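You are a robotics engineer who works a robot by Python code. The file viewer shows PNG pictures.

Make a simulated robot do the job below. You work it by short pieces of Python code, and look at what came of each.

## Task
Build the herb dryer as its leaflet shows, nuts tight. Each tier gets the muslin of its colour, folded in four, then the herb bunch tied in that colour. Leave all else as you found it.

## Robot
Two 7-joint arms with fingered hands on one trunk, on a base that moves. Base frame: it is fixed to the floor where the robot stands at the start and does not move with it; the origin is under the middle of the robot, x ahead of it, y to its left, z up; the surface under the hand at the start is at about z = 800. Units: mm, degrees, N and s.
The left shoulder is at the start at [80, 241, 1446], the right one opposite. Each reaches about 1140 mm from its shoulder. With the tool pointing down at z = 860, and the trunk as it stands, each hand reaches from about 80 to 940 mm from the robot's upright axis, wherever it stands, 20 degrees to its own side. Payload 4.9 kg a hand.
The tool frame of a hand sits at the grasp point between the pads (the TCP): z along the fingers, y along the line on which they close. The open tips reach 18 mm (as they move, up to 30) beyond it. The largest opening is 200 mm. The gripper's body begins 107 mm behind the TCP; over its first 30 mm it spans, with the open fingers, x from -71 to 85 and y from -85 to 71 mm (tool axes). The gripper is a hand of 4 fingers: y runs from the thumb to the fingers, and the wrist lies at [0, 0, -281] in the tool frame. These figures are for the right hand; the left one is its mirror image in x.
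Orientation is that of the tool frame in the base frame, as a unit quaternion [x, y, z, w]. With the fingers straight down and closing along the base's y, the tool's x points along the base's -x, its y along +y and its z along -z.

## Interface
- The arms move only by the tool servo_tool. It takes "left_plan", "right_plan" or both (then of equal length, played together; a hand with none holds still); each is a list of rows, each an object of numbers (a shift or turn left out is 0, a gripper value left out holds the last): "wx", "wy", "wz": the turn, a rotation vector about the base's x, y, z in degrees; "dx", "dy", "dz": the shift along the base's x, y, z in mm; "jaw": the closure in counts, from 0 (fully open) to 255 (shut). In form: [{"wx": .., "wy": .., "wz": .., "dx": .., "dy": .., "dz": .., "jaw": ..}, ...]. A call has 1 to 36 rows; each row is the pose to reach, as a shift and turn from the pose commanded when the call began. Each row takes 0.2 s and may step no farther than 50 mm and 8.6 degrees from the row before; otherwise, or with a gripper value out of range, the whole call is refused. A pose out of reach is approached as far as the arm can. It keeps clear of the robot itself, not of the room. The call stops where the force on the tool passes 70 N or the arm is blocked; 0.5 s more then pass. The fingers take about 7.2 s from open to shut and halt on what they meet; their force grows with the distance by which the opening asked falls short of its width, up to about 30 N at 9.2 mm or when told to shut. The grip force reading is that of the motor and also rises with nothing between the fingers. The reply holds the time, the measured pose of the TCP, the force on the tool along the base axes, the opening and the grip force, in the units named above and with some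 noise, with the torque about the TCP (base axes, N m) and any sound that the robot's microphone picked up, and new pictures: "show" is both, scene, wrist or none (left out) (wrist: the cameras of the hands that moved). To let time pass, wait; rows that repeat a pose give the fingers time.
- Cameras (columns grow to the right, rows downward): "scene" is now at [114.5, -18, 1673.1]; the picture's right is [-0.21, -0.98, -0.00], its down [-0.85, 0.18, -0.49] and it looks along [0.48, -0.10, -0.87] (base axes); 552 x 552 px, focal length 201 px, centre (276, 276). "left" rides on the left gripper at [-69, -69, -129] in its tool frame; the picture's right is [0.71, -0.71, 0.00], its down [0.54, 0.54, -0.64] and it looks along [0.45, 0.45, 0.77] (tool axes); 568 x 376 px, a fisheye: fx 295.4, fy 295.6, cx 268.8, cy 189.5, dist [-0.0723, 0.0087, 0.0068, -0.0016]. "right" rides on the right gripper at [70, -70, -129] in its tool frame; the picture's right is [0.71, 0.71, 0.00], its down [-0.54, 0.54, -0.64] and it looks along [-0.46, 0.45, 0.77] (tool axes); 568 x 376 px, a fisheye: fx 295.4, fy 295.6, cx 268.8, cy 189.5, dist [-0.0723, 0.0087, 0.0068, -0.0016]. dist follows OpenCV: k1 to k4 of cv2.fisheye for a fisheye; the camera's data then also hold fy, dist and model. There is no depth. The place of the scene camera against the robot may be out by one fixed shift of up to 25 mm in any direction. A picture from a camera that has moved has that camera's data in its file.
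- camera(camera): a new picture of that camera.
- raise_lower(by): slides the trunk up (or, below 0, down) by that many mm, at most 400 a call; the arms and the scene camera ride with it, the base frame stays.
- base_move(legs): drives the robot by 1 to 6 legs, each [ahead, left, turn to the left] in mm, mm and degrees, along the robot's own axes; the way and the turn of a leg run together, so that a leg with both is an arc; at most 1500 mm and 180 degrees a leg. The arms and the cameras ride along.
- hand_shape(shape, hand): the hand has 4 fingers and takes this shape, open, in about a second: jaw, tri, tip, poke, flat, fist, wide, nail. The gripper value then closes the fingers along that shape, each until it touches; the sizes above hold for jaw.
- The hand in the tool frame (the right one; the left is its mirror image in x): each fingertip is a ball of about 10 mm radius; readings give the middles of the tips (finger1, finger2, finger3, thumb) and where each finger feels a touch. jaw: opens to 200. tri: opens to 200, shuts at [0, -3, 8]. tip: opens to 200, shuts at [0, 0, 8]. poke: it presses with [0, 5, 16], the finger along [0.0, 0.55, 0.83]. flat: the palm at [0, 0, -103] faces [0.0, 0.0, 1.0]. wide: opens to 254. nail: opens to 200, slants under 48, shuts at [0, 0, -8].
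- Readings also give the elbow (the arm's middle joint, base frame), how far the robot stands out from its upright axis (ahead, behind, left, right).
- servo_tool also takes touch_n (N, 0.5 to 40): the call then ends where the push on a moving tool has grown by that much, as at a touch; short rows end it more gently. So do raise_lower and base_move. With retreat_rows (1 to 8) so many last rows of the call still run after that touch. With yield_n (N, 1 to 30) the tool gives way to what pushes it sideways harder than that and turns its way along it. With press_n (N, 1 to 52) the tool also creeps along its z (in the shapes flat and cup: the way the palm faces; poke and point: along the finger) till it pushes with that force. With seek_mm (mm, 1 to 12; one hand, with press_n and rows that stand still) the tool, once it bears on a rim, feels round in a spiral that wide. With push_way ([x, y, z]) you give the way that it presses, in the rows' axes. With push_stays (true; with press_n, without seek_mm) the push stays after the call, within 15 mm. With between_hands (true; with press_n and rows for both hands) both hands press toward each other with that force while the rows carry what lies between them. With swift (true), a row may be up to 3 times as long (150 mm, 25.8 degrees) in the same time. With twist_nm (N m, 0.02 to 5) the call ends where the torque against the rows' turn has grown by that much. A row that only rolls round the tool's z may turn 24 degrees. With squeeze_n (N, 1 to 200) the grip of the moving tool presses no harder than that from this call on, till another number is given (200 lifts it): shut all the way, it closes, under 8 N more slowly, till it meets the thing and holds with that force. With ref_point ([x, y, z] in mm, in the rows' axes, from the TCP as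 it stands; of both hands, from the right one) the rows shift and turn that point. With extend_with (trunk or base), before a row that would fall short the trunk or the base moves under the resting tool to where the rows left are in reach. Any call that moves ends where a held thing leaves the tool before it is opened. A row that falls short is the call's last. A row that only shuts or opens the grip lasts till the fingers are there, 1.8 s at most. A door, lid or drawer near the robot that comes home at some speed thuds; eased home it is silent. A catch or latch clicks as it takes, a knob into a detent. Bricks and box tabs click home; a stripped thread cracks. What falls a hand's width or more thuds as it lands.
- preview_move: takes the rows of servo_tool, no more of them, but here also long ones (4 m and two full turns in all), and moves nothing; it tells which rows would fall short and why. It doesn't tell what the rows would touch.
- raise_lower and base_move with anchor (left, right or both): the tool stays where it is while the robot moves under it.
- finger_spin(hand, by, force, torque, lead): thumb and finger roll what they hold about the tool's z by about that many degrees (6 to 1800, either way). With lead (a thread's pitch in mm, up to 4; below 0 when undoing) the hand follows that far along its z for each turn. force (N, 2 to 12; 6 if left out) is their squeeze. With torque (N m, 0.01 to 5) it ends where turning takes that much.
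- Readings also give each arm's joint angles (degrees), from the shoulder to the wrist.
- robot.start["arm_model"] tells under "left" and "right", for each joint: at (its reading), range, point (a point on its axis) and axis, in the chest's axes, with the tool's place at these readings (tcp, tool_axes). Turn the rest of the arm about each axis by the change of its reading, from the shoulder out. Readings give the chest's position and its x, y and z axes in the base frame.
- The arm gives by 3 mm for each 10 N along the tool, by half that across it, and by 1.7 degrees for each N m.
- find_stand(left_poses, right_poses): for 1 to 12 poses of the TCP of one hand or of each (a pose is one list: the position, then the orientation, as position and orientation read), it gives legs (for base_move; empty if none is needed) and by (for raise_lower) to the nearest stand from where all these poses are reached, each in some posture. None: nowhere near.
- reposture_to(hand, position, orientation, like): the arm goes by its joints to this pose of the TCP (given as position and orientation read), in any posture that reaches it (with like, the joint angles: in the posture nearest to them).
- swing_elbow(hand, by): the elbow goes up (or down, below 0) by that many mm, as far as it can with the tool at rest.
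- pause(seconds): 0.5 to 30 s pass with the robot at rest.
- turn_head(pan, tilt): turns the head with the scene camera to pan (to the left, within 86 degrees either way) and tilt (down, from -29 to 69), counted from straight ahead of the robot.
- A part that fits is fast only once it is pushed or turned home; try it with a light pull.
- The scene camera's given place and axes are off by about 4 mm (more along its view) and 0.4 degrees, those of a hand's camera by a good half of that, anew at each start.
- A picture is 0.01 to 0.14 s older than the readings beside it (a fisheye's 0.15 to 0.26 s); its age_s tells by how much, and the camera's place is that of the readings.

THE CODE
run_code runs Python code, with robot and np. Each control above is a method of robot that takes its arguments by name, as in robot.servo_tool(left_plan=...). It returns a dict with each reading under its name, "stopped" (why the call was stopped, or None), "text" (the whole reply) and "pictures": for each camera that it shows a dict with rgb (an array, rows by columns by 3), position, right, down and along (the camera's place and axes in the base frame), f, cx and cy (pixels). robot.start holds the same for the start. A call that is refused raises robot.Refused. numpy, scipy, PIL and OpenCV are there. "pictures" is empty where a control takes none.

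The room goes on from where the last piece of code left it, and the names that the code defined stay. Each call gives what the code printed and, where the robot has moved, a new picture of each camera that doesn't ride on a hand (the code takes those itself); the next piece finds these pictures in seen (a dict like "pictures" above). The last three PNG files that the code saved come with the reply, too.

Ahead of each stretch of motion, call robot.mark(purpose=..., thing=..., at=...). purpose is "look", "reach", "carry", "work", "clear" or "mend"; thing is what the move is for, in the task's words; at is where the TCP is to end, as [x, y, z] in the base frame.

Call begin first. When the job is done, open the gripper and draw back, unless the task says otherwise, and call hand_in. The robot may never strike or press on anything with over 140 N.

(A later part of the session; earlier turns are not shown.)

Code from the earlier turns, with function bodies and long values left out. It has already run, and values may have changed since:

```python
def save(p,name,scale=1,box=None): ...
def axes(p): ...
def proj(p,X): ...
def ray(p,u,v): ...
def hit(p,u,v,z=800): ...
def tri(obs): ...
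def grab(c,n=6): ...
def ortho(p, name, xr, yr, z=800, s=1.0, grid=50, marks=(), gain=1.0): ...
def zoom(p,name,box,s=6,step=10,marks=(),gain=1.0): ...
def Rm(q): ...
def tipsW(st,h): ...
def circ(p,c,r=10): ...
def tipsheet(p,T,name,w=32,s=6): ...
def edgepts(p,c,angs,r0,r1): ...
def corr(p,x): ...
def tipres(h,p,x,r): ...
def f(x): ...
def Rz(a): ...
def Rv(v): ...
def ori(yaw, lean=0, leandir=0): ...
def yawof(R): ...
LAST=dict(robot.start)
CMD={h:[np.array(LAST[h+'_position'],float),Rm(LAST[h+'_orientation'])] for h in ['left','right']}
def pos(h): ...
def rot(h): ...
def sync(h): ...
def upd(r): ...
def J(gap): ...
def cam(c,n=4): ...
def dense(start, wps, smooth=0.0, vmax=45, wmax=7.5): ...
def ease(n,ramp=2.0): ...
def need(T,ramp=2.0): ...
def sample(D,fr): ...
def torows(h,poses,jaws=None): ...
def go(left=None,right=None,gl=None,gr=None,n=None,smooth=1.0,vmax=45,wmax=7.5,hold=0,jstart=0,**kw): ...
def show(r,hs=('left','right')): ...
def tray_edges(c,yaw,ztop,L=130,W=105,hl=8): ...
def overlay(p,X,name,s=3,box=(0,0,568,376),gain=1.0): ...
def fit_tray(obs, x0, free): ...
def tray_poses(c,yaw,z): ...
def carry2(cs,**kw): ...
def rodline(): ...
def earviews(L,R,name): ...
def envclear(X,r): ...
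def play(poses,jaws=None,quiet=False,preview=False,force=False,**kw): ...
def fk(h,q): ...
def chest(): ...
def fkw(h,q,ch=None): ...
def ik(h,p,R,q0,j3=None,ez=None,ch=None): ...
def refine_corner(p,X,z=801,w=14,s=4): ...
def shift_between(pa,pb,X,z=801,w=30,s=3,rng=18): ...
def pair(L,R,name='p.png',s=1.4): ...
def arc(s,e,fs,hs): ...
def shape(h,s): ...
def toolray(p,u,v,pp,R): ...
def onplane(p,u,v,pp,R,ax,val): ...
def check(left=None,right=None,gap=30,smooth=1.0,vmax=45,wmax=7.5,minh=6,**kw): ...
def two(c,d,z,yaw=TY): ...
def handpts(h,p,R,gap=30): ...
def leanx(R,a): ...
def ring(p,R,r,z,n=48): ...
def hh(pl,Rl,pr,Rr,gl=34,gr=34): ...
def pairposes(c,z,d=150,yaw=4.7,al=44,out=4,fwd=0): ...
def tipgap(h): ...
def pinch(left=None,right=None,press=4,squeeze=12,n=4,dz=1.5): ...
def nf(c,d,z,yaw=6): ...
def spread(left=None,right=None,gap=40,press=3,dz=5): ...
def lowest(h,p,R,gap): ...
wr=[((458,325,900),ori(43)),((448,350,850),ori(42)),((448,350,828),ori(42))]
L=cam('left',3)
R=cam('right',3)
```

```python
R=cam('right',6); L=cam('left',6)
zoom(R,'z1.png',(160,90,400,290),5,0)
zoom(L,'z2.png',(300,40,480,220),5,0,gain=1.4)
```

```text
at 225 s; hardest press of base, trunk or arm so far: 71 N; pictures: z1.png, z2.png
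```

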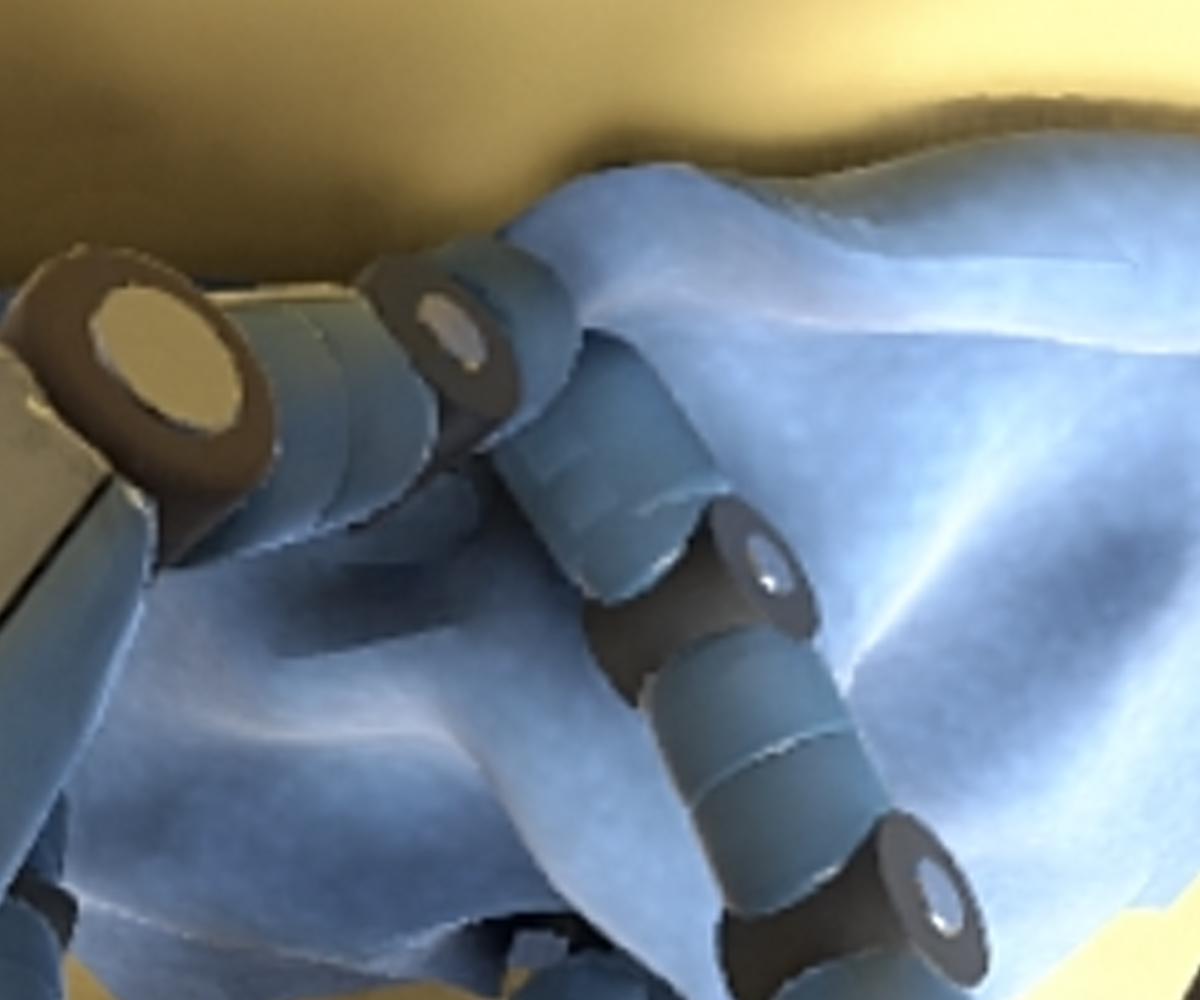

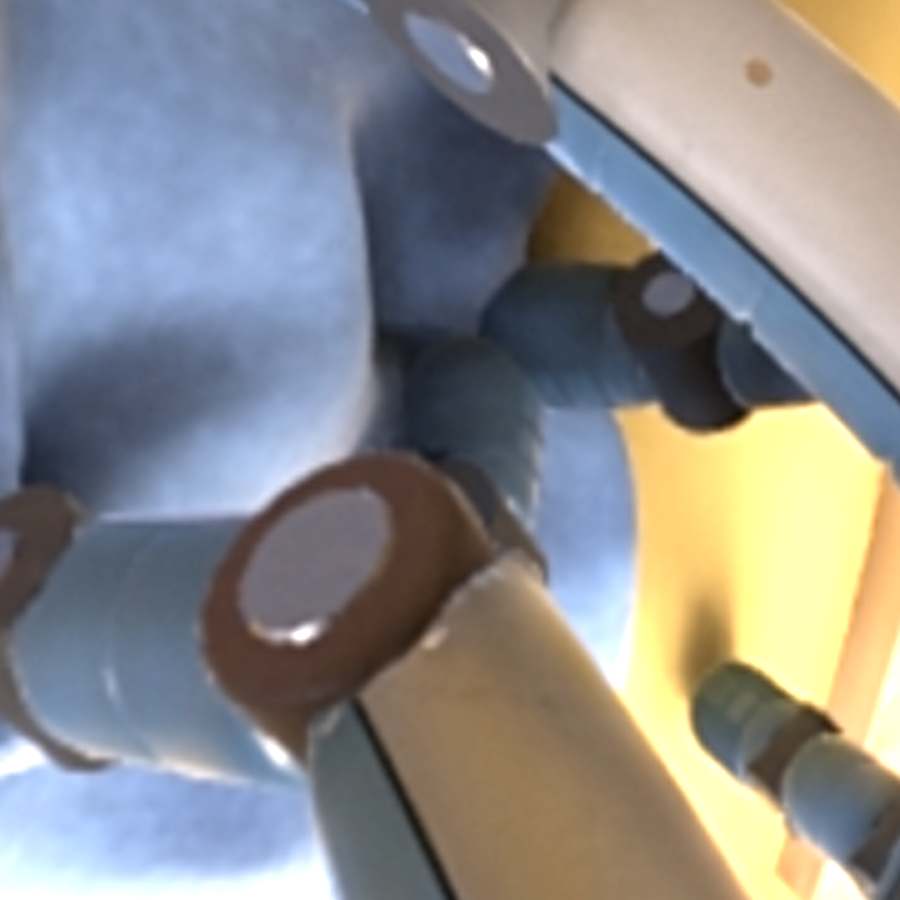

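```python
robot.mark(purpose='mend',thing='blue muslin',at=[446,352,820])
r=go(right=[(CMD['right'][0]+[0,-1,0],None)],gr=50,n=4,hold=2,press_n=4)
R=cam('right',4); save(R,'r.png',2)
ortho(R,'o2.png',(340,560),(260,460),804,4,20,marks=[tuple(t) for t in tipsW(LAST,'right')[[1,3]]])
print(tipsW(LAST,'right').round(1),tipgap('left'),LAST['left_ft_force'])
```

```text
t 227.3 stopped: None base [-153.2, 399.0, -0.6] chest z 1564.2
  right [445.6, 353.2, 818.6] yaw 41.9 z [-0.001  0.002 -1.   ] F [0.6, 0.0, 8.6] gap 51.0 gf 0.1 elb [221.0, 35.0, 1251.0] J [29, 47, -103, 78, 48, -72, -72]
   > right_touch: [-, -, -, [-0.2, -34.7, 18.8]]
[[337.3 255.9 832.7]
 [423.3 378.  811.1]
 [554.4 450.5 831.2]
 [467.6 328.5 811.2]] 20.3 [-1.2, 0.1, 0.3]
at 227 s; hardest press of base, trunk or arm so far: 71 N; pictures: scene, r.png, o2.png
```

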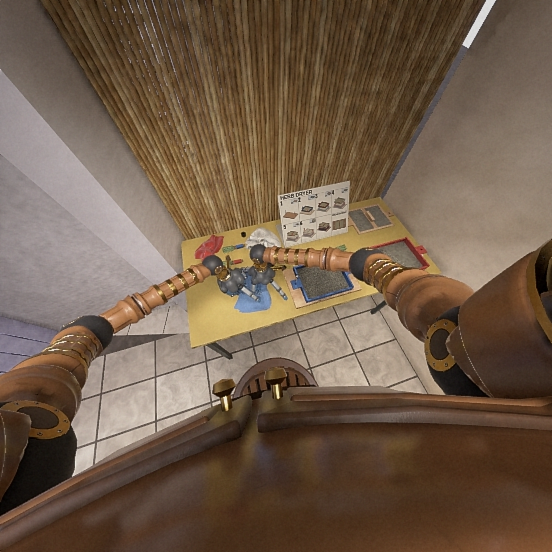

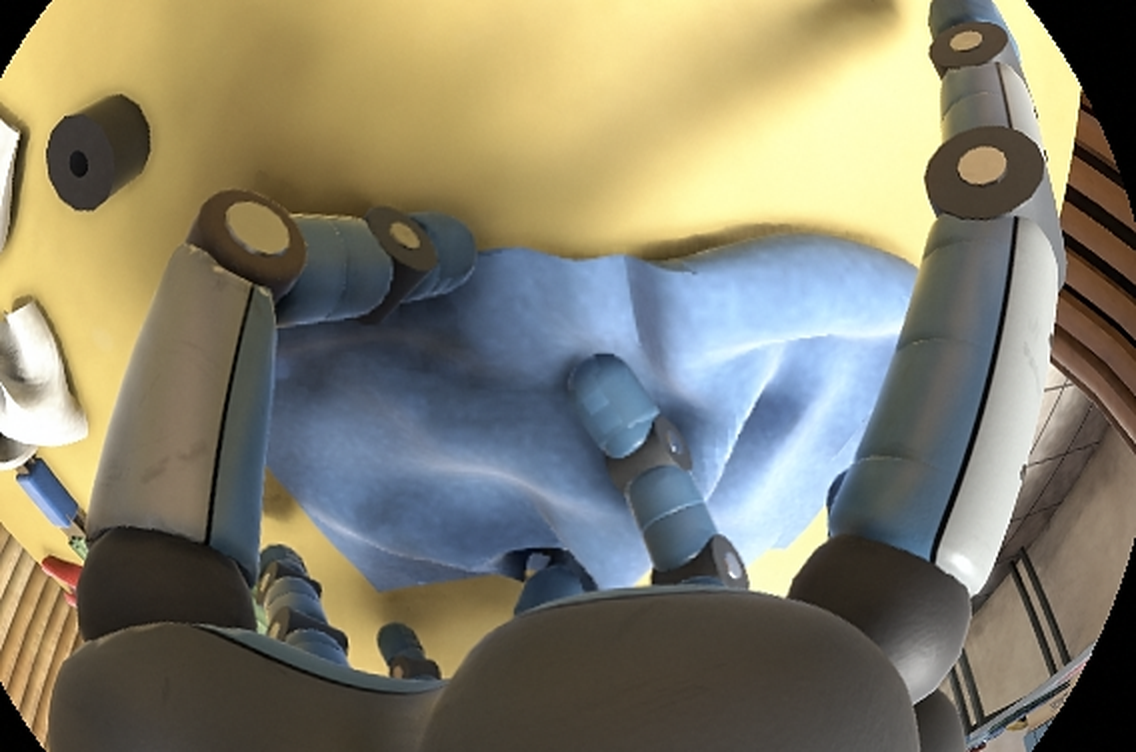

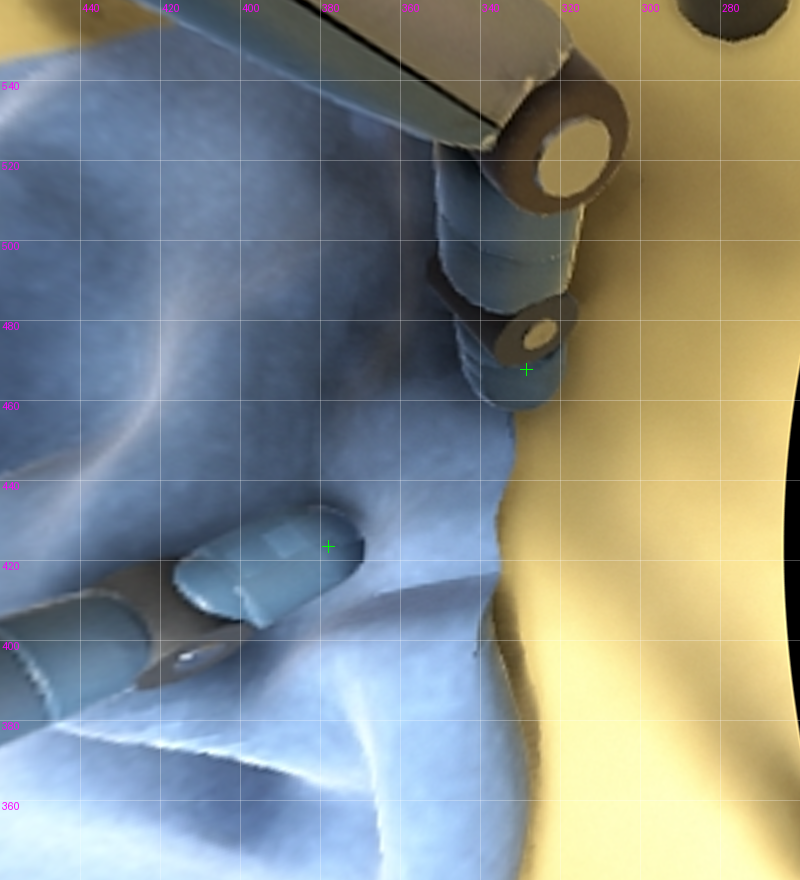

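```python
for ly in (5,15,25):
  for ln in (16,24,32):
    for lz in (845,855):
      pl=np.array([432,522,lz],float); Rl=ori(ly,ln,-82)
      out=[]
      for ry in (68,74,80,86):
        pr=np.array([446,522-128,820.]); Rr=ori(ry)
        out.append((ry,round(hh(pl,Rl,pr+[0,0,45],Rr,10,44)),round(hh(pl,Rl,pr,Rr,10,44)),round(hh(pl,Rl,pr,Rr,10,10))))
      print(ly,ln,lz,'low',round(lowest('left',pl,Rl,10)),out)
```

```text
5 16 845 low 823 [(68, 13, 17, 17), (74, 12, 9, 10), (80, 2, 1, 3), (86, -7, -7, -5)]
5 16 855 low 833 [(68, 16, 16, 16), (74, 11, 9, 11), (80, 1, 1, 4), (86, -8, -7, -4)]
5 24 845 low 821 [(68, 15, 22, 23), (74, 18, 14, 15), (80, 7, 4, 7), (86, -4, -5, -3)]
5 24 855 low 831 [(68, 17, 22, 24), (74, 16, 14, 16), (80, 7, 5, 7), (86, -4, -5, -2)]
5 32 845 low 820 [(68, 17, 26, 28), (74, 21, 17, 19), (80, 10, 8, 9), (86, -2, -2, -1)]
5 32 855 low 830 [(68, 18, 27, 28), (74, 21, 17, 19), (80, 10, 8, 9), (86, -1, -3, 0)]
15 16 845 low 823 [(68, 14, 9, 10), (74, 4, 1, 3), (80, -5, -6, -4), (86, -14, -15, -12)]
15 16 855 low 833 [(68, 13, 10, 12), (74, 3, 2, 6), (80, -7, -6, -2), (86, -16, -14, -10)]
15 24 845 low 821 [(68, 20, 15, 18), (74, 10, 6, 9), (80, -1, -3, 1), (86, -12, -13, -8)]
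15 24 855 low 831 [(68, 18, 16, 19), (74, 9, 8, 11), (80, -2, -2, 2), (86, -13, -11, -7)]
15 32 845 low 820 [(68, 25, 21, 23), (74, 13, 11, 13), (80, 1, 2, 4), (86, -11, -9, -5)]
15 32 855 low 830 [(68, 23, 21, 23), (74, 12, 12, 15), (80, 1, 2, 5), (86, -10, -9, -4)]
25 16 845 low 819 [(68, 8, 4, 6), (74, -2, -5, -1), (80, -13, -14, -8), (86, -22, -21, -17)]
25 16 855 low 829 [(68, 6, 4, 8), (74, -3, -3, 2), (80, -12, -12, -5), (86, -18, -20, -14)]
25 24 845 low 815 [(68, 13, 9, 13), (74, 2, 0, 5), (80, -9, -9, -4), (86, -19, -17, -12)]
25 24 855 low 825 [(68, 12, 11, 15), (74, 1, 2, 7), (80, -11, -7, -2), (86, -22, -15, -10)]
25 32 845 low 812 [(68, 17, 15, 19), (74, 5, 6, 9), (80, -6, -5, 0), (86, -17, -15, -8)]
25 32 855 low 822 [(68, 15, 16, 20), (74, 4, 7, 10), (80, -8, -3, 2), (86, -18, -14, -6)]
at 227 s; hardest press of base, trunk or arm so far: 71 N; pictures: none, as the robot has not moved
```

```python
robot.mark(purpose='mend',thing='blue muslin',at=[446,385,872])
wl=[((435,467,843),ori(38,17,-82)),((434,485,846),ori(25,20,-82)),((431,520,848),ori(5,24,-82))]
wr=[((446,352,850),ori(42)),((446,358,868),ori(48)),((446,380,872),ori(66))]
check(wl,wr,gap={'left':10,'right':48})
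r=go(left=wl,right=wr,gr=46,hold=1,smooth=0.7,vmax=25)
R=cam('right',4); L=cam('left',4); pair(L,R,'p.png',1.6)
ortho(R,'o2.png',(280,640),(290,580),805,3,20)
print(tipgap('left'))
```

```text
clearance {'hands': (14, 0), 'Rboard': (31, 0)}
t 230.0 stopped: None base [-153.2, 399.0, -0.6] chest z 1564.4
  left [430.2, 519.8, 846.0] yaw 4.9 z [ 0.055 -0.401 -0.914] F [-0.1, -0.1, 0.6] gap 10.3 gf 12.6 elb [159.0, 908.0, 1286.0] J [56, 54, -118, 90, -114, 48, -41]
  right [445.6, 379.5, 869.1] yaw 65.8 z [ 0.    -0.004 -1.   ] F [1.2, -0.7, -0.8] gap 45.0 gf 0.1 elb [252.0, 34.0, 1284.0] J [27, 52, -104, 84, 53, -75, -90]
19.6
at 230 s; hardest press of base, trunk or arm so far: 71 N; pictures: scene, p.png, o2.png
```

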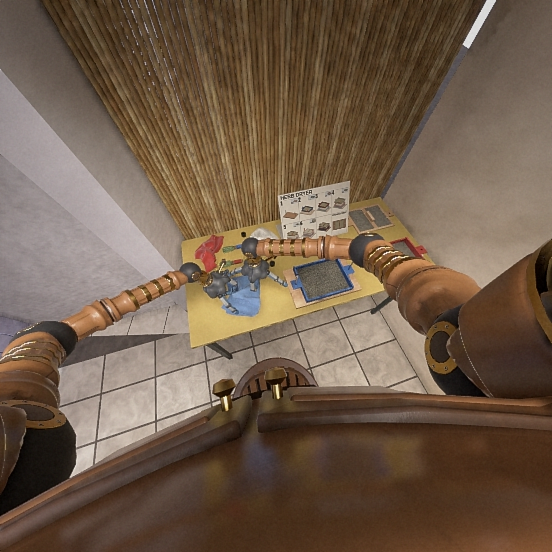

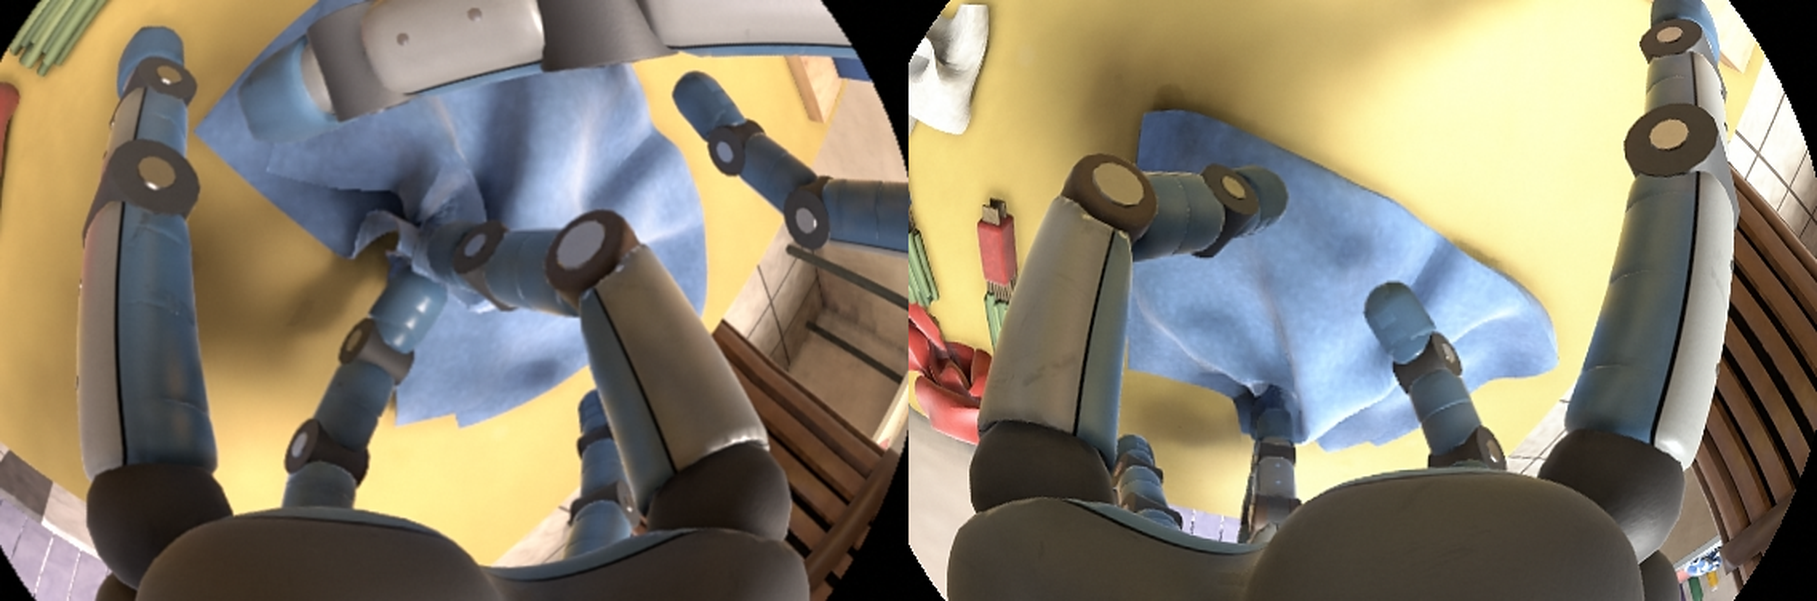

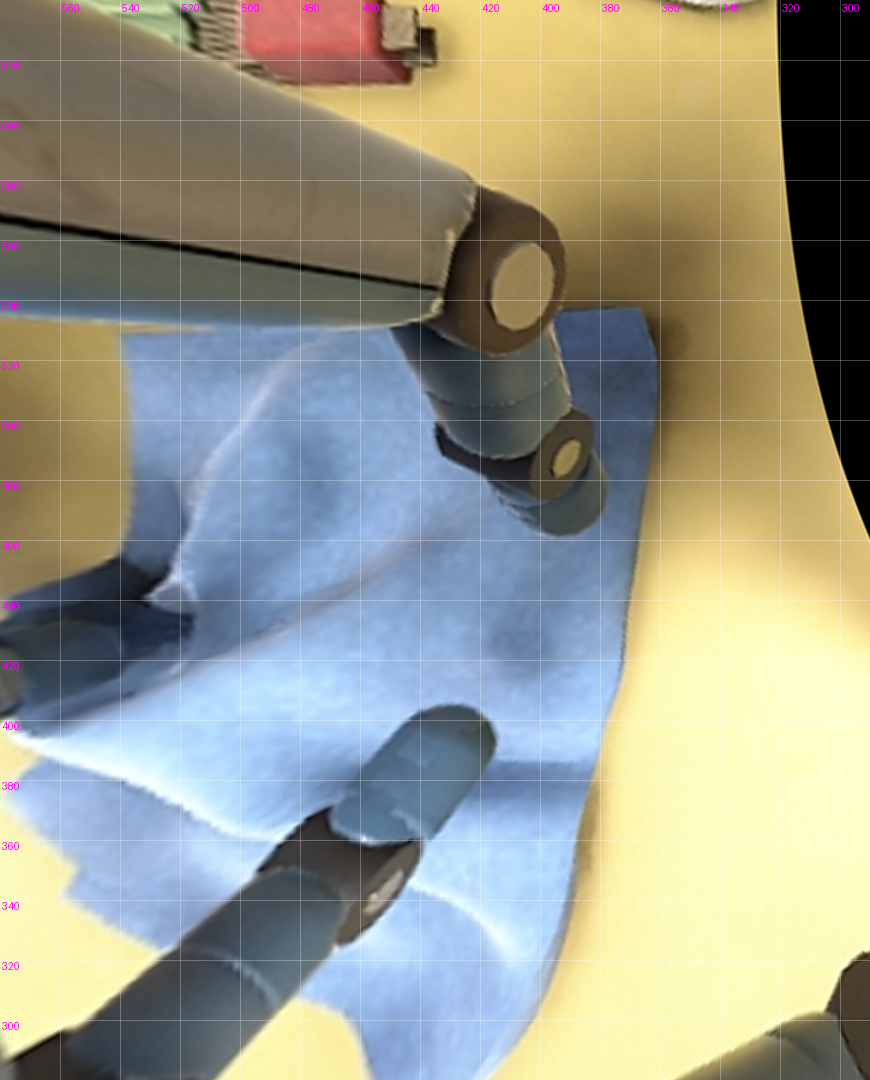

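```python
for ly,ln in ((5,24),(-5,30),(-11,30),(-11,36)):
    pl=np.array([430,520,847],float); Rl=ori(ly,ln,-82 if ly==5 else ly-90)
    for c in ((410,404),(414,403)):
      out=[]
      for ry in (48,53,58,63):
        pr=np.array([*c,820.]); Rr=ori(ry)
        X,rr=handpts('right',pr,Rr,44)
        out.append((ry,round(hh(pl,Rl,pr+[0,0,45],Rr,10,44)),round(hh(pl,Rl,pr,Rr,10,44)),round(hh(pl,Rl,pr,Rr,10,10)),round(min(envclear(X,rr).values()))))
      print(ly,ln,c,'low',round(lowest('left',pl,Rl,10)),out)
S=cam('scene',4); ortho(S,'o1.png',(200,650),(280,620),802,2.2,50)
```

```text
5 24 (410, 404) low 823 [(48, 18, 14, 16, 72), (53, 16, 8, 9, 63), (58, 8, 1, 3, 56), (63, 0, -6, -4, 49)]
5 24 (414, 403) low 823 [(48, 16, 17, 17, 71), (53, 17, 11, 13, 62), (58, 12, 4, 7, 54), (63, 4, -2, 0, 48)]
-5 30 (410, 404) low 822 [(48, 11, 18, 23, 72), (53, 16, 15, 17, 63), (58, 14, 8, 10, 56), (63, 6, 1, 2, 49)]
-5 30 (414, 403) low 822 [(48, 8, 14, 24, 71), (53, 12, 19, 20, 62), (58, 18, 12, 13, 54), (63, 10, 5, 6, 48)]
-11 30 (410, 404) low 822 [(48, 6, 18, 24, 72), (53, 14, 17, 18, 63), (58, 15, 10, 12, 56), (63, 7, 4, 4, 49)]
-11 30 (414, 403) low 822 [(48, 3, 14, 23, 71), (53, 10, 21, 22, 62), (58, 16, 14, 15, 54), (63, 11, 7, 8, 48)]
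-11 36 (410, 404) low 821 [(48, 8, 18, 28, 72), (53, 15, 21, 21, 63), (58, 17, 13, 14, 56), (63, 8, 5, 7, 49)]
-11 36 (414, 403) low 821 [(48, 5, 14, 29, 71), (53, 11, 24, 25, 62), (58, 19, 17, 17, 54), (63, 12, 9, 10, 48)]
at 230 s; hardest press of base, trunk or arm so far: 71 N; pictures: o1.png
```

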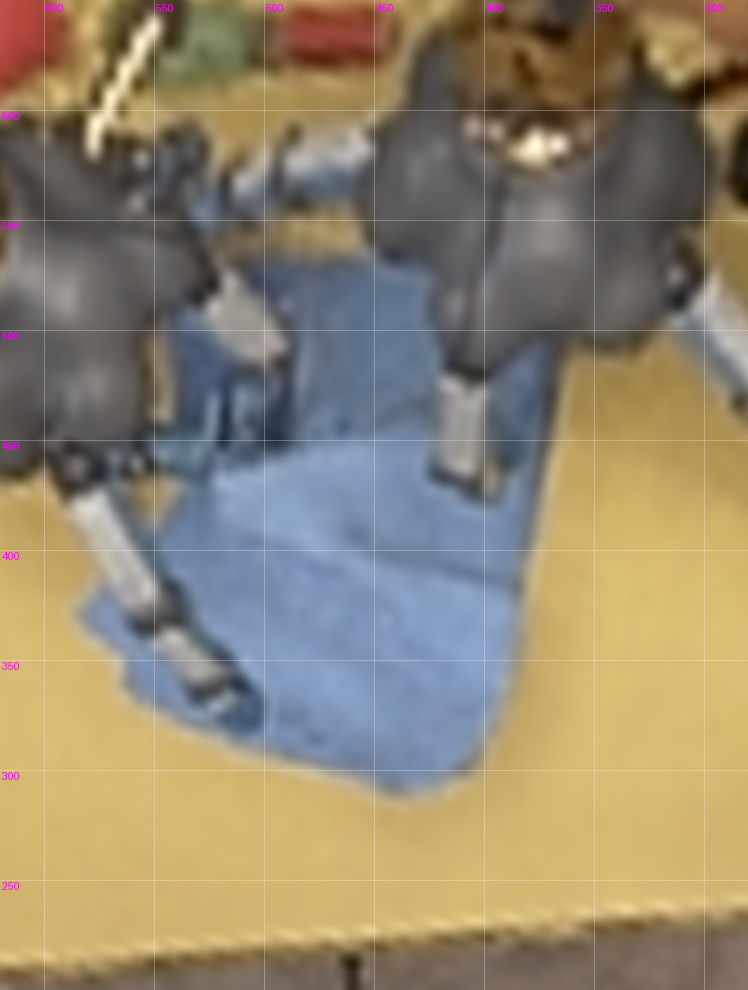

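```python
robot.mark(purpose='mend',thing='blue muslin',at=[410,406,825])
wl=[((430,520,846),ori(-8,33,-98)),((430,520,846),ori(-8,33,-98))]
wr=[((428,391,858),ori(59)),((412,404,843),ori(55)),((410,406,828),ori(54))]
check(wl,wr,gap={'left':10,'right':44})
r=go(left=wl[:1],right=wr,gr=44,hold=1,smooth=0.7,vmax=20)
R=cam('right',4); L=cam('left',4); pair(L,R,'p.png',1.6)
ortho(R,'o2.png',(280,560),(330,530),804,4,20,marks=[tuple(t) for t in tipsW(LAST,'right')[[1,3]]])
print(tipgap('left'),tipsW(LAST,'right').round(1))
```

```text
clearance {'hands': (15, 39)}
t 231.5 stopped: None base [-153.2, 399.0, -0.6] chest z 1564.7
  left [430.0, 519.7, 843.4] yaw -7.6 z [-0.073 -0.539 -0.839] F [-0.2, 1.0, 0.0] gap 10.3 gf 11.9 elb [161.0, 898.0, 1279.0] J [55, 52, -115, 81, -92, 50, -73]
  right [409.5, 406.2, 825.1] yaw 53.9 z [ 0.    -0.004 -1.   ] F [0.4, -0.5, -1.0] gap 43.5 gf 0.0 elb [230.0, 59.0, 1252.0] J [25, 47, -104, 81, 47, -74, -76]
19.6 [[323.3 288.1 838.5]
 [384.2 424.4 816.5]
 [495.8 524.  837.1]
 [435.3 387.4 815.7]]
at 232 s; hardest press of base, trunk or arm so far: 71 N; pictures: scene, p.png, o2.png
```

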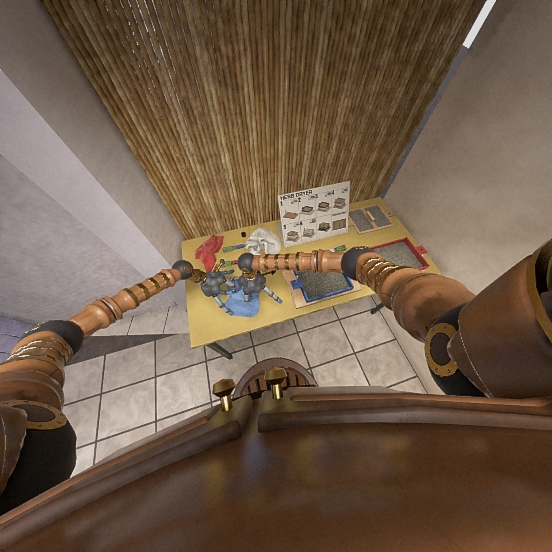

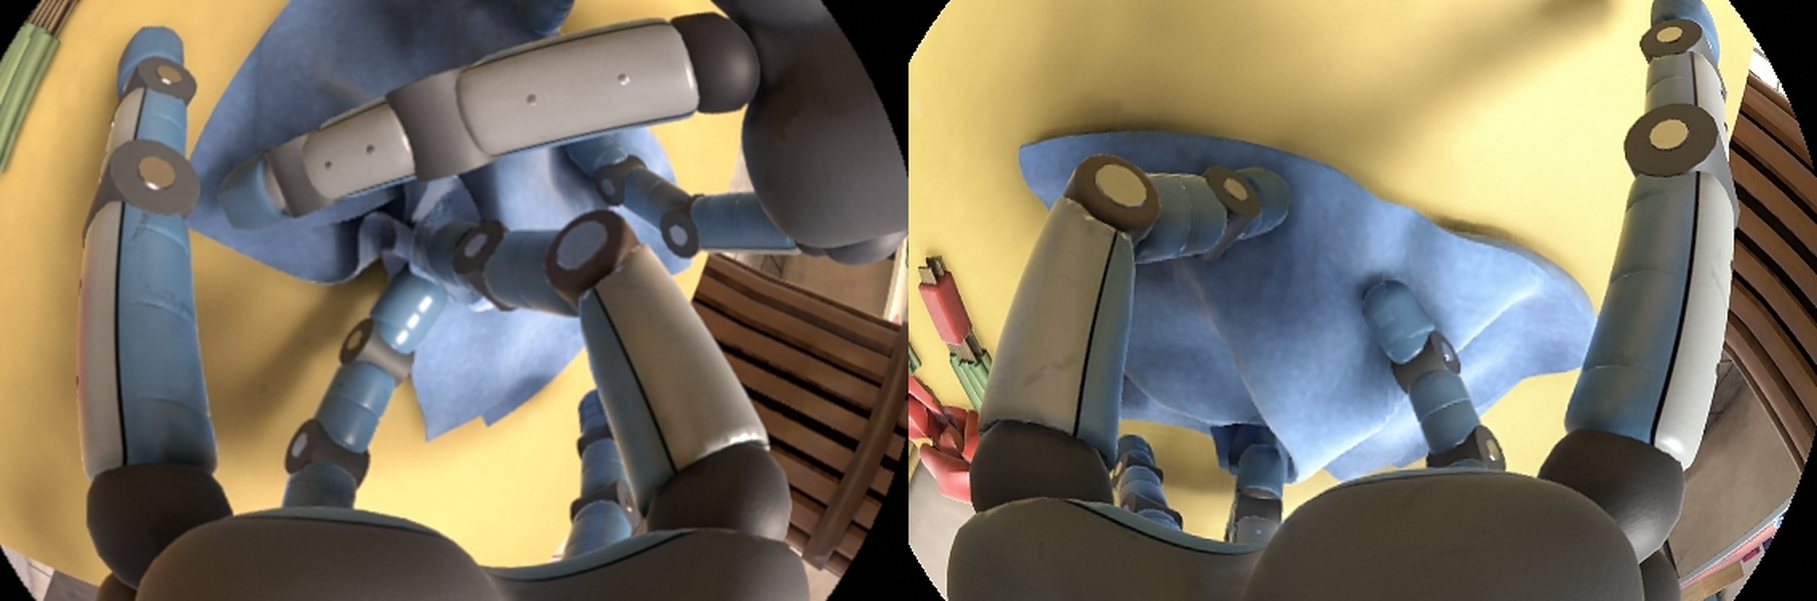

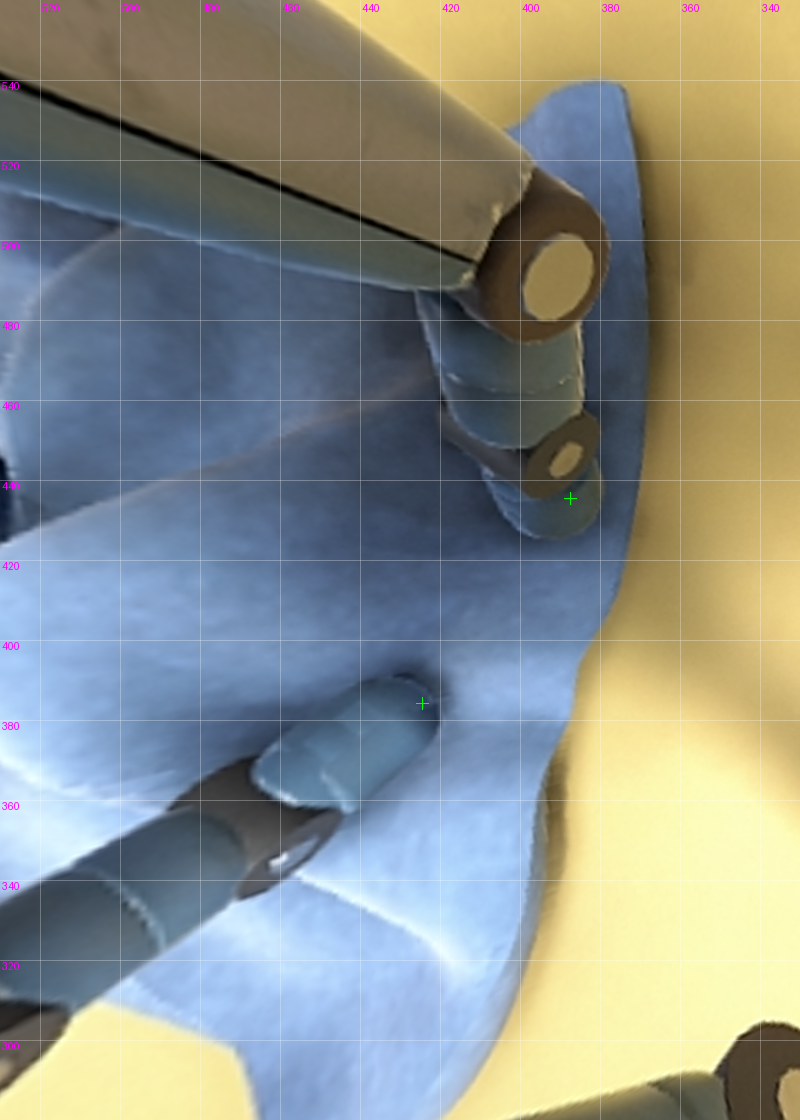

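```python
sync('right')
r=go(right=[(CMD['right'][0]+[0,2,-1.5],None)],n=4,press_n=5,quiet=True)
print(pos('right'),LAST['right_ft_force'],LAST['left_ft_force'])
r=go(right=[(CMD['right'][0],None)],gr=0,n=4,hold=3,press_n=5,squeeze_n=12)
print(tipgap('right'),tipgap('left'),tipsW(LAST,'right').round(1))
L=cam('left',3); R=cam('right',3); pair(L,R,'p.png',1.6)
```

```text
[409.9 407.3 819.9] [0.0, -1.2, 6.1] [-0.5, 1.0, 0.0]
t 236.1 stopped: None base [-153.2, 399.0, -0.6] chest z 1564.8
  right [410.3, 408.2, 821.2] yaw 53.9 z [ 0.001 -0.002 -1.   ] F [0.1, -0.8, 5.4] gap 0.0 gf 12.0 elb [230.0, 62.0, 1251.0] J [24, 47, -104, 80, 47, -73, -76]
18.5 19.0 [[341.6 314.5 815.2]
 [400.7 415.2 812.1]
 [477.8 502.3 814.8]
 [415.5 404.1 812.3]]
at 236 s; hardest press of base, trunk or arm so far: 71 N; pictures: scene, p.png
```

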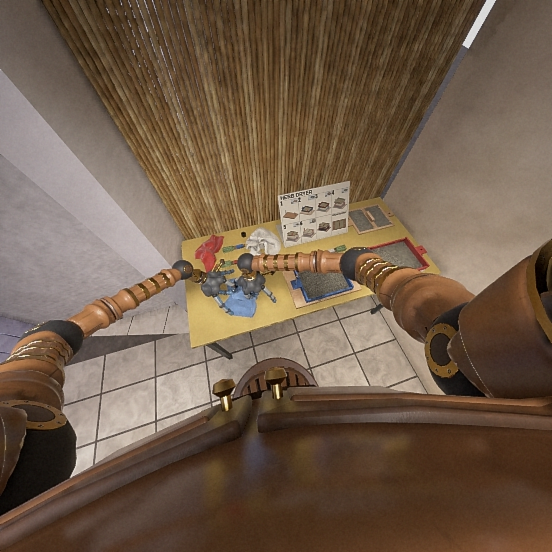

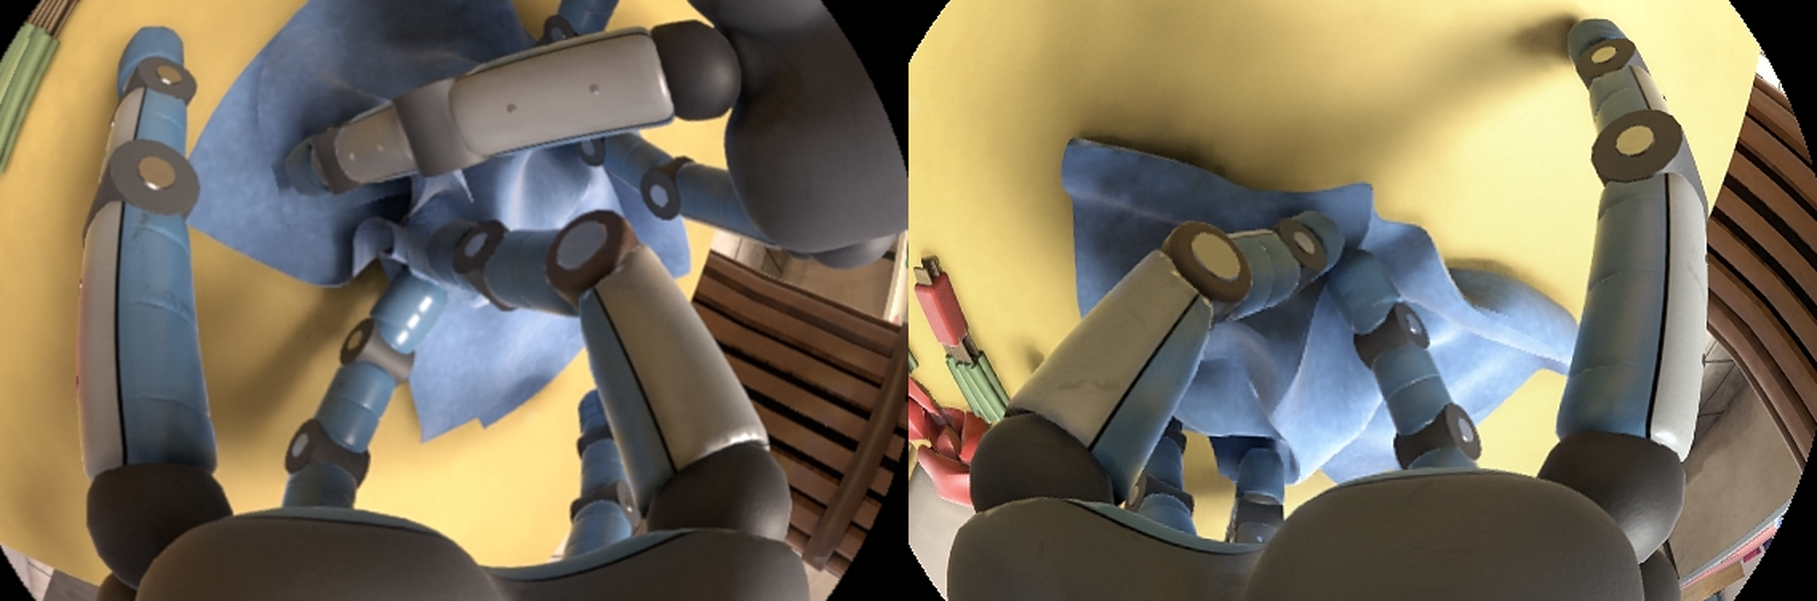

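```python
DYAW=4.8
def T2W(x,y): return np.array([408.2,37.2])+Rz(DYAW)[:2,:2]@np.array([x,y],float)
def pp(c,z,d,al,ol,orr,fwd=0,yaw=DYAW,ar=None):
    e=Rz(yaw)[:,1]; c=np.array([c[0],c[1],z],float); F=Rv(e*fwd)
    return (c+e*d/2,F@ori(al,ol,yaw-90)),(c-e*d/2,F@ori(al if ar is None else ar,orr,yaw+90))
for al in (30,36,42,48):
  for o in (8,12):
    for fwd in (0,-10,-16):
      a,b=pp(T2W(-70,-18),858,122,al,o,o,fwd)
      res=[]
      for g in (10,24):
        e={}
        for h,q in (('left',a),('right',b)):
            X,rr=handpts(h,*q,g); ee=envclear(X,rr); k=min(ee,key=ee.get); e[h[0]]=(k,round(ee[k]),round((X[:,2]-rr).min()))
        res.append((round(hh(*a,*b,g,g)),e))
      print(al,o,fwd,res)
```

```text
30 8 0 [(21, {'l': ('tier', 10, 835), 'r': ('tier', 6, 835)}), (21, {'l': ('tier', 6, 837), 'r': ('tier', 2, 837)})]
30 8 -10 [(21, {'l': ('tier', 10, 830), 'r': ('tier', 7, 817)}), (21, {'l': ('tier', 7, 835), 'r': ('tier', 4, 828)})]
30 8 -16 [(21, {'l': ('tier', 10, 820), 'r': ('tier', 8, 807)}), (21, {'l': ('tier', 7, 831), 'r': ('tier', 5, 814)})]
30 12 0 [(40, {'l': ('tier', 10, 831), 'r': ('tier', 4, 831)}), (39, {'l': ('tier', 4, 836), 'r': ('tier', 0, 836)})]
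30 12 -10 [(40, {'l': ('tier', 9, 834), 'r': ('tier', 6, 814)}), (39, {'l': ('tier', 7, 834), 'r': ('tier', 2, 824)})]
30 12 -16 [(40, {'l': ('tier', 9, 823), 'r': ('tier', 7, 803)}), (39, {'l': ('tier', 6, 833), 'r': ('tier', 4, 810)})]
36 8 0 [(20, {'l': ('tier', 8, 833), 'r': ('tier', 7, 833)}), (20, {'l': ('tier', -3, 837), 'r': ('tier', 4, 837)})]
36 8 -10 [(20, {'l': ('tier', 8, 833), 'r': ('tier', 9, 816)}), (20, {'l': ('tier', 5, 835), 'r': ('tier', 6, 827)})]
36 8 -16 [(20, {'l': ('tier', 7, 823), 'r': ('tier', 10, 807)}), (20, {'l': ('tier', 4, 834), 'r': ('tier', 7, 815)})]
36 12 0 [(38, {'l': ('tier', 8, 829), 'r': ('tier', 6, 829)}), (38, {'l': ('tier', -8, 836), 'r': ('tier', 2, 836)})]
36 12 -10 [(38, {'l': ('tier', 7, 836), 'r': ('tier', 7, 812)}), (38, {'l': ('tier', 4, 834), 'r': ('tier', 4, 822)})]
36 12 -16 [(38, {'l': ('tier', 7, 827), 'r': ('tier', 9, 803)}), (38, {'l': ('tier', 4, 833), 'r': ('tier', 6, 810)})]
42 8 0 [(16, {'l': ('tier', -2, 832), 'r': ('tier', 9, 832)}), (16, {'l': ('tier', -4, 837), 'r': ('tier', 5, 837)})]
42 8 -10 [(16, {'l': ('tier', 1, 835), 'r': ('tier', 9, 816)}), (16, {'l': ('tier', 3, 835), 'r': ('tier', 6, 827)})]
42 8 -16 [(16, {'l': ('tier', 6, 826), 'r': ('tier', 8, 807)}), (16, {'l': ('tier', 2, 834), 'r': ('tier', 5, 815)})]
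42 12 0 [(35, {'l': ('tier', -2, 827), 'r': ('tier', 7, 827)}), (35, {'l': ('tier', -7, 836), 'r': ('tier', 3, 836)})]
42 12 -10 [(35, {'l': ('tier', 0, 836), 'r': ('tier', 9, 812)}), (35, {'l': ('tier', 2, 834), 'r': ('tier', 6, 821)})]
42 12 -16 [(35, {'l': ('tier', 5, 831), 'r': ('tier', 9, 803)}), (35, {'l': ('tier', 1, 833), 'r': ('tier', 6, 809)})]
48 8 0 [(14, {'l': ('tier', -11, 831), 'r': ('tier', 8, 831)}), (14, {'l': ('tier', 0, 837), 'r': ('tier', 4, 837)})]
48 8 -10 [(14, {'l': ('tier', -7, 836), 'r': ('tier', 8, 816)}), (14, {'l': ('tier', 1, 835), 'r': ('tier', 4, 827)})]
48 8 -16 [(14, {'l': ('tier', 2, 829), 'r': ('tier', 7, 808)}), (14, {'l': ('tier', 0, 834), 'r': ('tier', 3, 817)})]
48 12 0 [(26, {'l': ('tier', -10, 825), 'r': ('tier', 9, 825)}), (30, {'l': ('tier', -2, 836), 'r': ('tier', 5, 836)})]
48 12 -10 [(26, {'l': ('tier', -9, 836), 'r': ('tier', 8, 811)}), (30, {'l': ('tier', 1, 834), 'r': ('tier', 5, 820)})]
48 12 -16 [(26, {'l': ('tier', -3, 834), 'r': ('tier', 7, 803)}), (30, {'l': ('tier', -1, 833), 'r': ('tier', 4, 810)})]
at 236 s; hardest press of base, trunk or arm so far: 71 N; pictures: none, as the robot has not moved
```

```python
robot.mark(purpose='work',thing='blue muslin',at=[462,392,1030])
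sync('left'); sync('right')
a1=(np.array([430,519,862.]),ori(-4,30,-98)); b1=(np.array([411,408,850.]),ori(50))
a2,b2=pp((425,455),915,116,15,20,4,0,yaw=-7,ar=40)
a3,b3=pp((445,400),985,119,32,10,7,-3,yaw=0,ar=36)
a4,b4=pp((460,335),1030,120,36,7,7,-6)
wl=[a1,a2,a3,a4]; wr=[b1,b2,b3,b4]
check(wl,wr,gap=10)
r=go(left=wl,right=wr,hold=1,vmax=35)
print(tipgap('left'),tipgap('right'))
L=cam('left',3); R=cam('right',3); pair(L,R,'p.png',1.6)
S=cam('scene',4); zoom(S,'z1.png',(190,190,350,340),6,0)
```

```text
clearance {'hands': (13, 40)}
t 239.3 stopped: None base [-153.2, 399.0, -0.6] chest z 1565.7
  left [455.6, 394.9, 1030.1] yaw 35.0 z [ 0.107 -0.113 -0.988] F [-0.6, 1.3, -0.5] gap 10.3 gf 11.6 elb [293.0, 817.0, 1371.0] J [32, 66, -104, 104, -122, 76, 23]
  right [464.9, 274.5, 1027.1] yaw 36.8 z [ 0.092  0.129 -0.987] F [0.0, 1.8, -1.6] gap 0.0 gf 12.0 elb [187.0, -95.0, 1306.0] J [50, 55, -98, 107, 54, -84, -68]
19.5 17.5
at 240 s; hardest press of base, trunk or arm so far: 71 N; pictures: scene, p.png, z1.png
```

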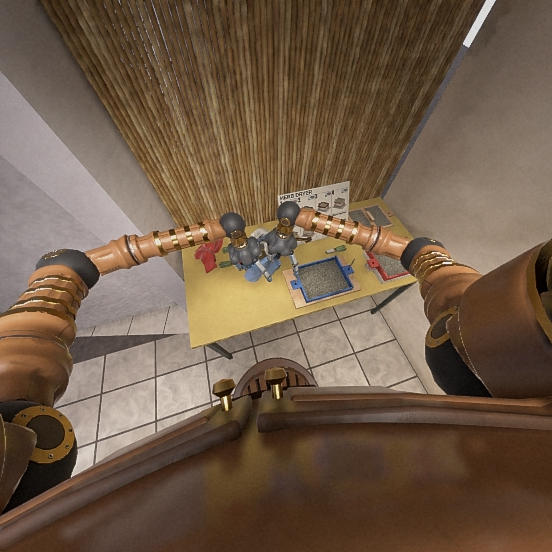

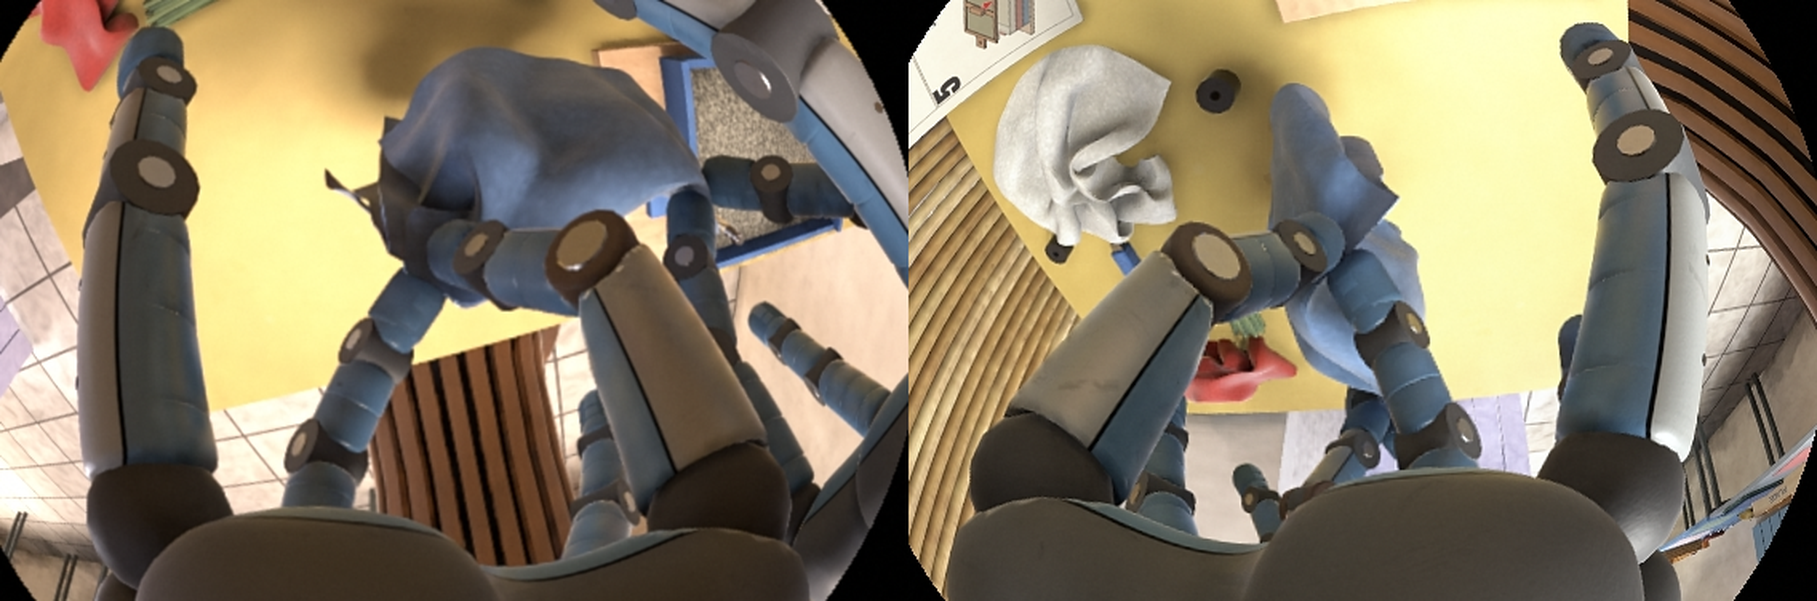

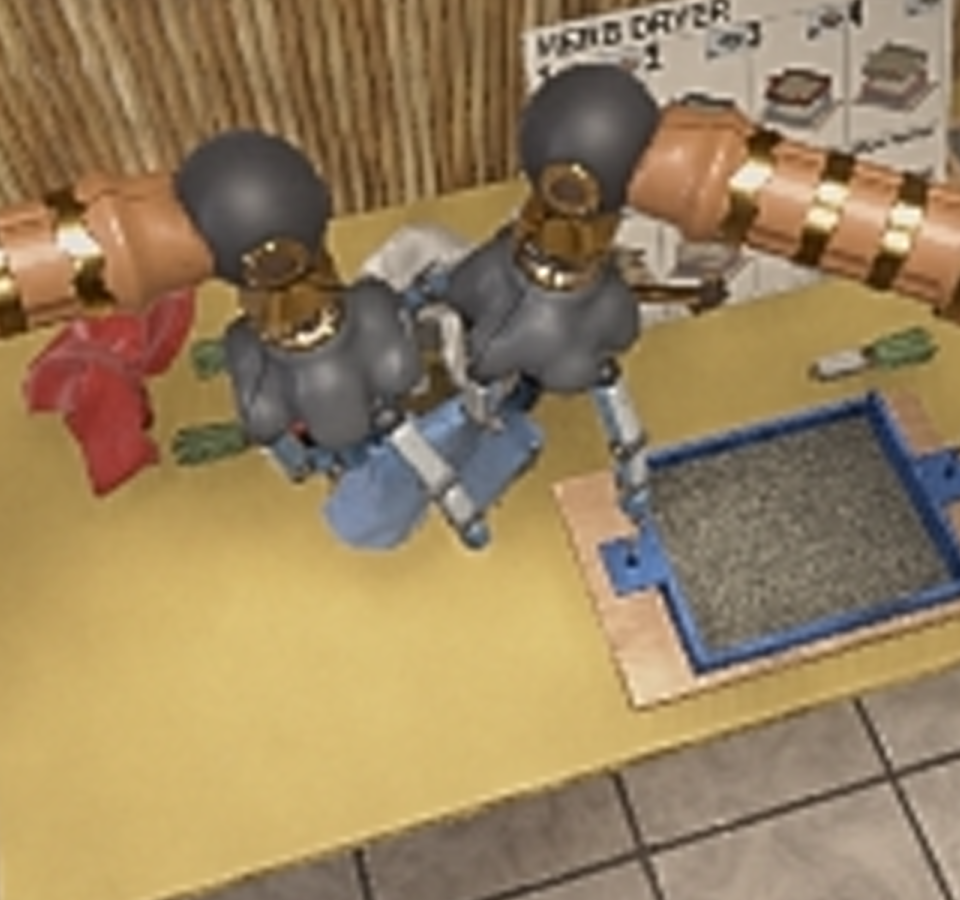

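```python
L=cam('left',6); R=cam('right',6)
zoom(L,'z1.png',(180,10,480,230),4,20,gain=1.3)
zoom(R,'z2.png',(190,30,370,290),4,20,gain=1.1)
print(L['position'],R['position'])
```

```text
[ 536.89201333  394.79162288 1165.6663228 ] [ 437.2213044   165.69044486 1140.52993353]
at 240 s; hardest press of base, trunk or arm so far: 71 N; pictures: z1.png, z2.png
```

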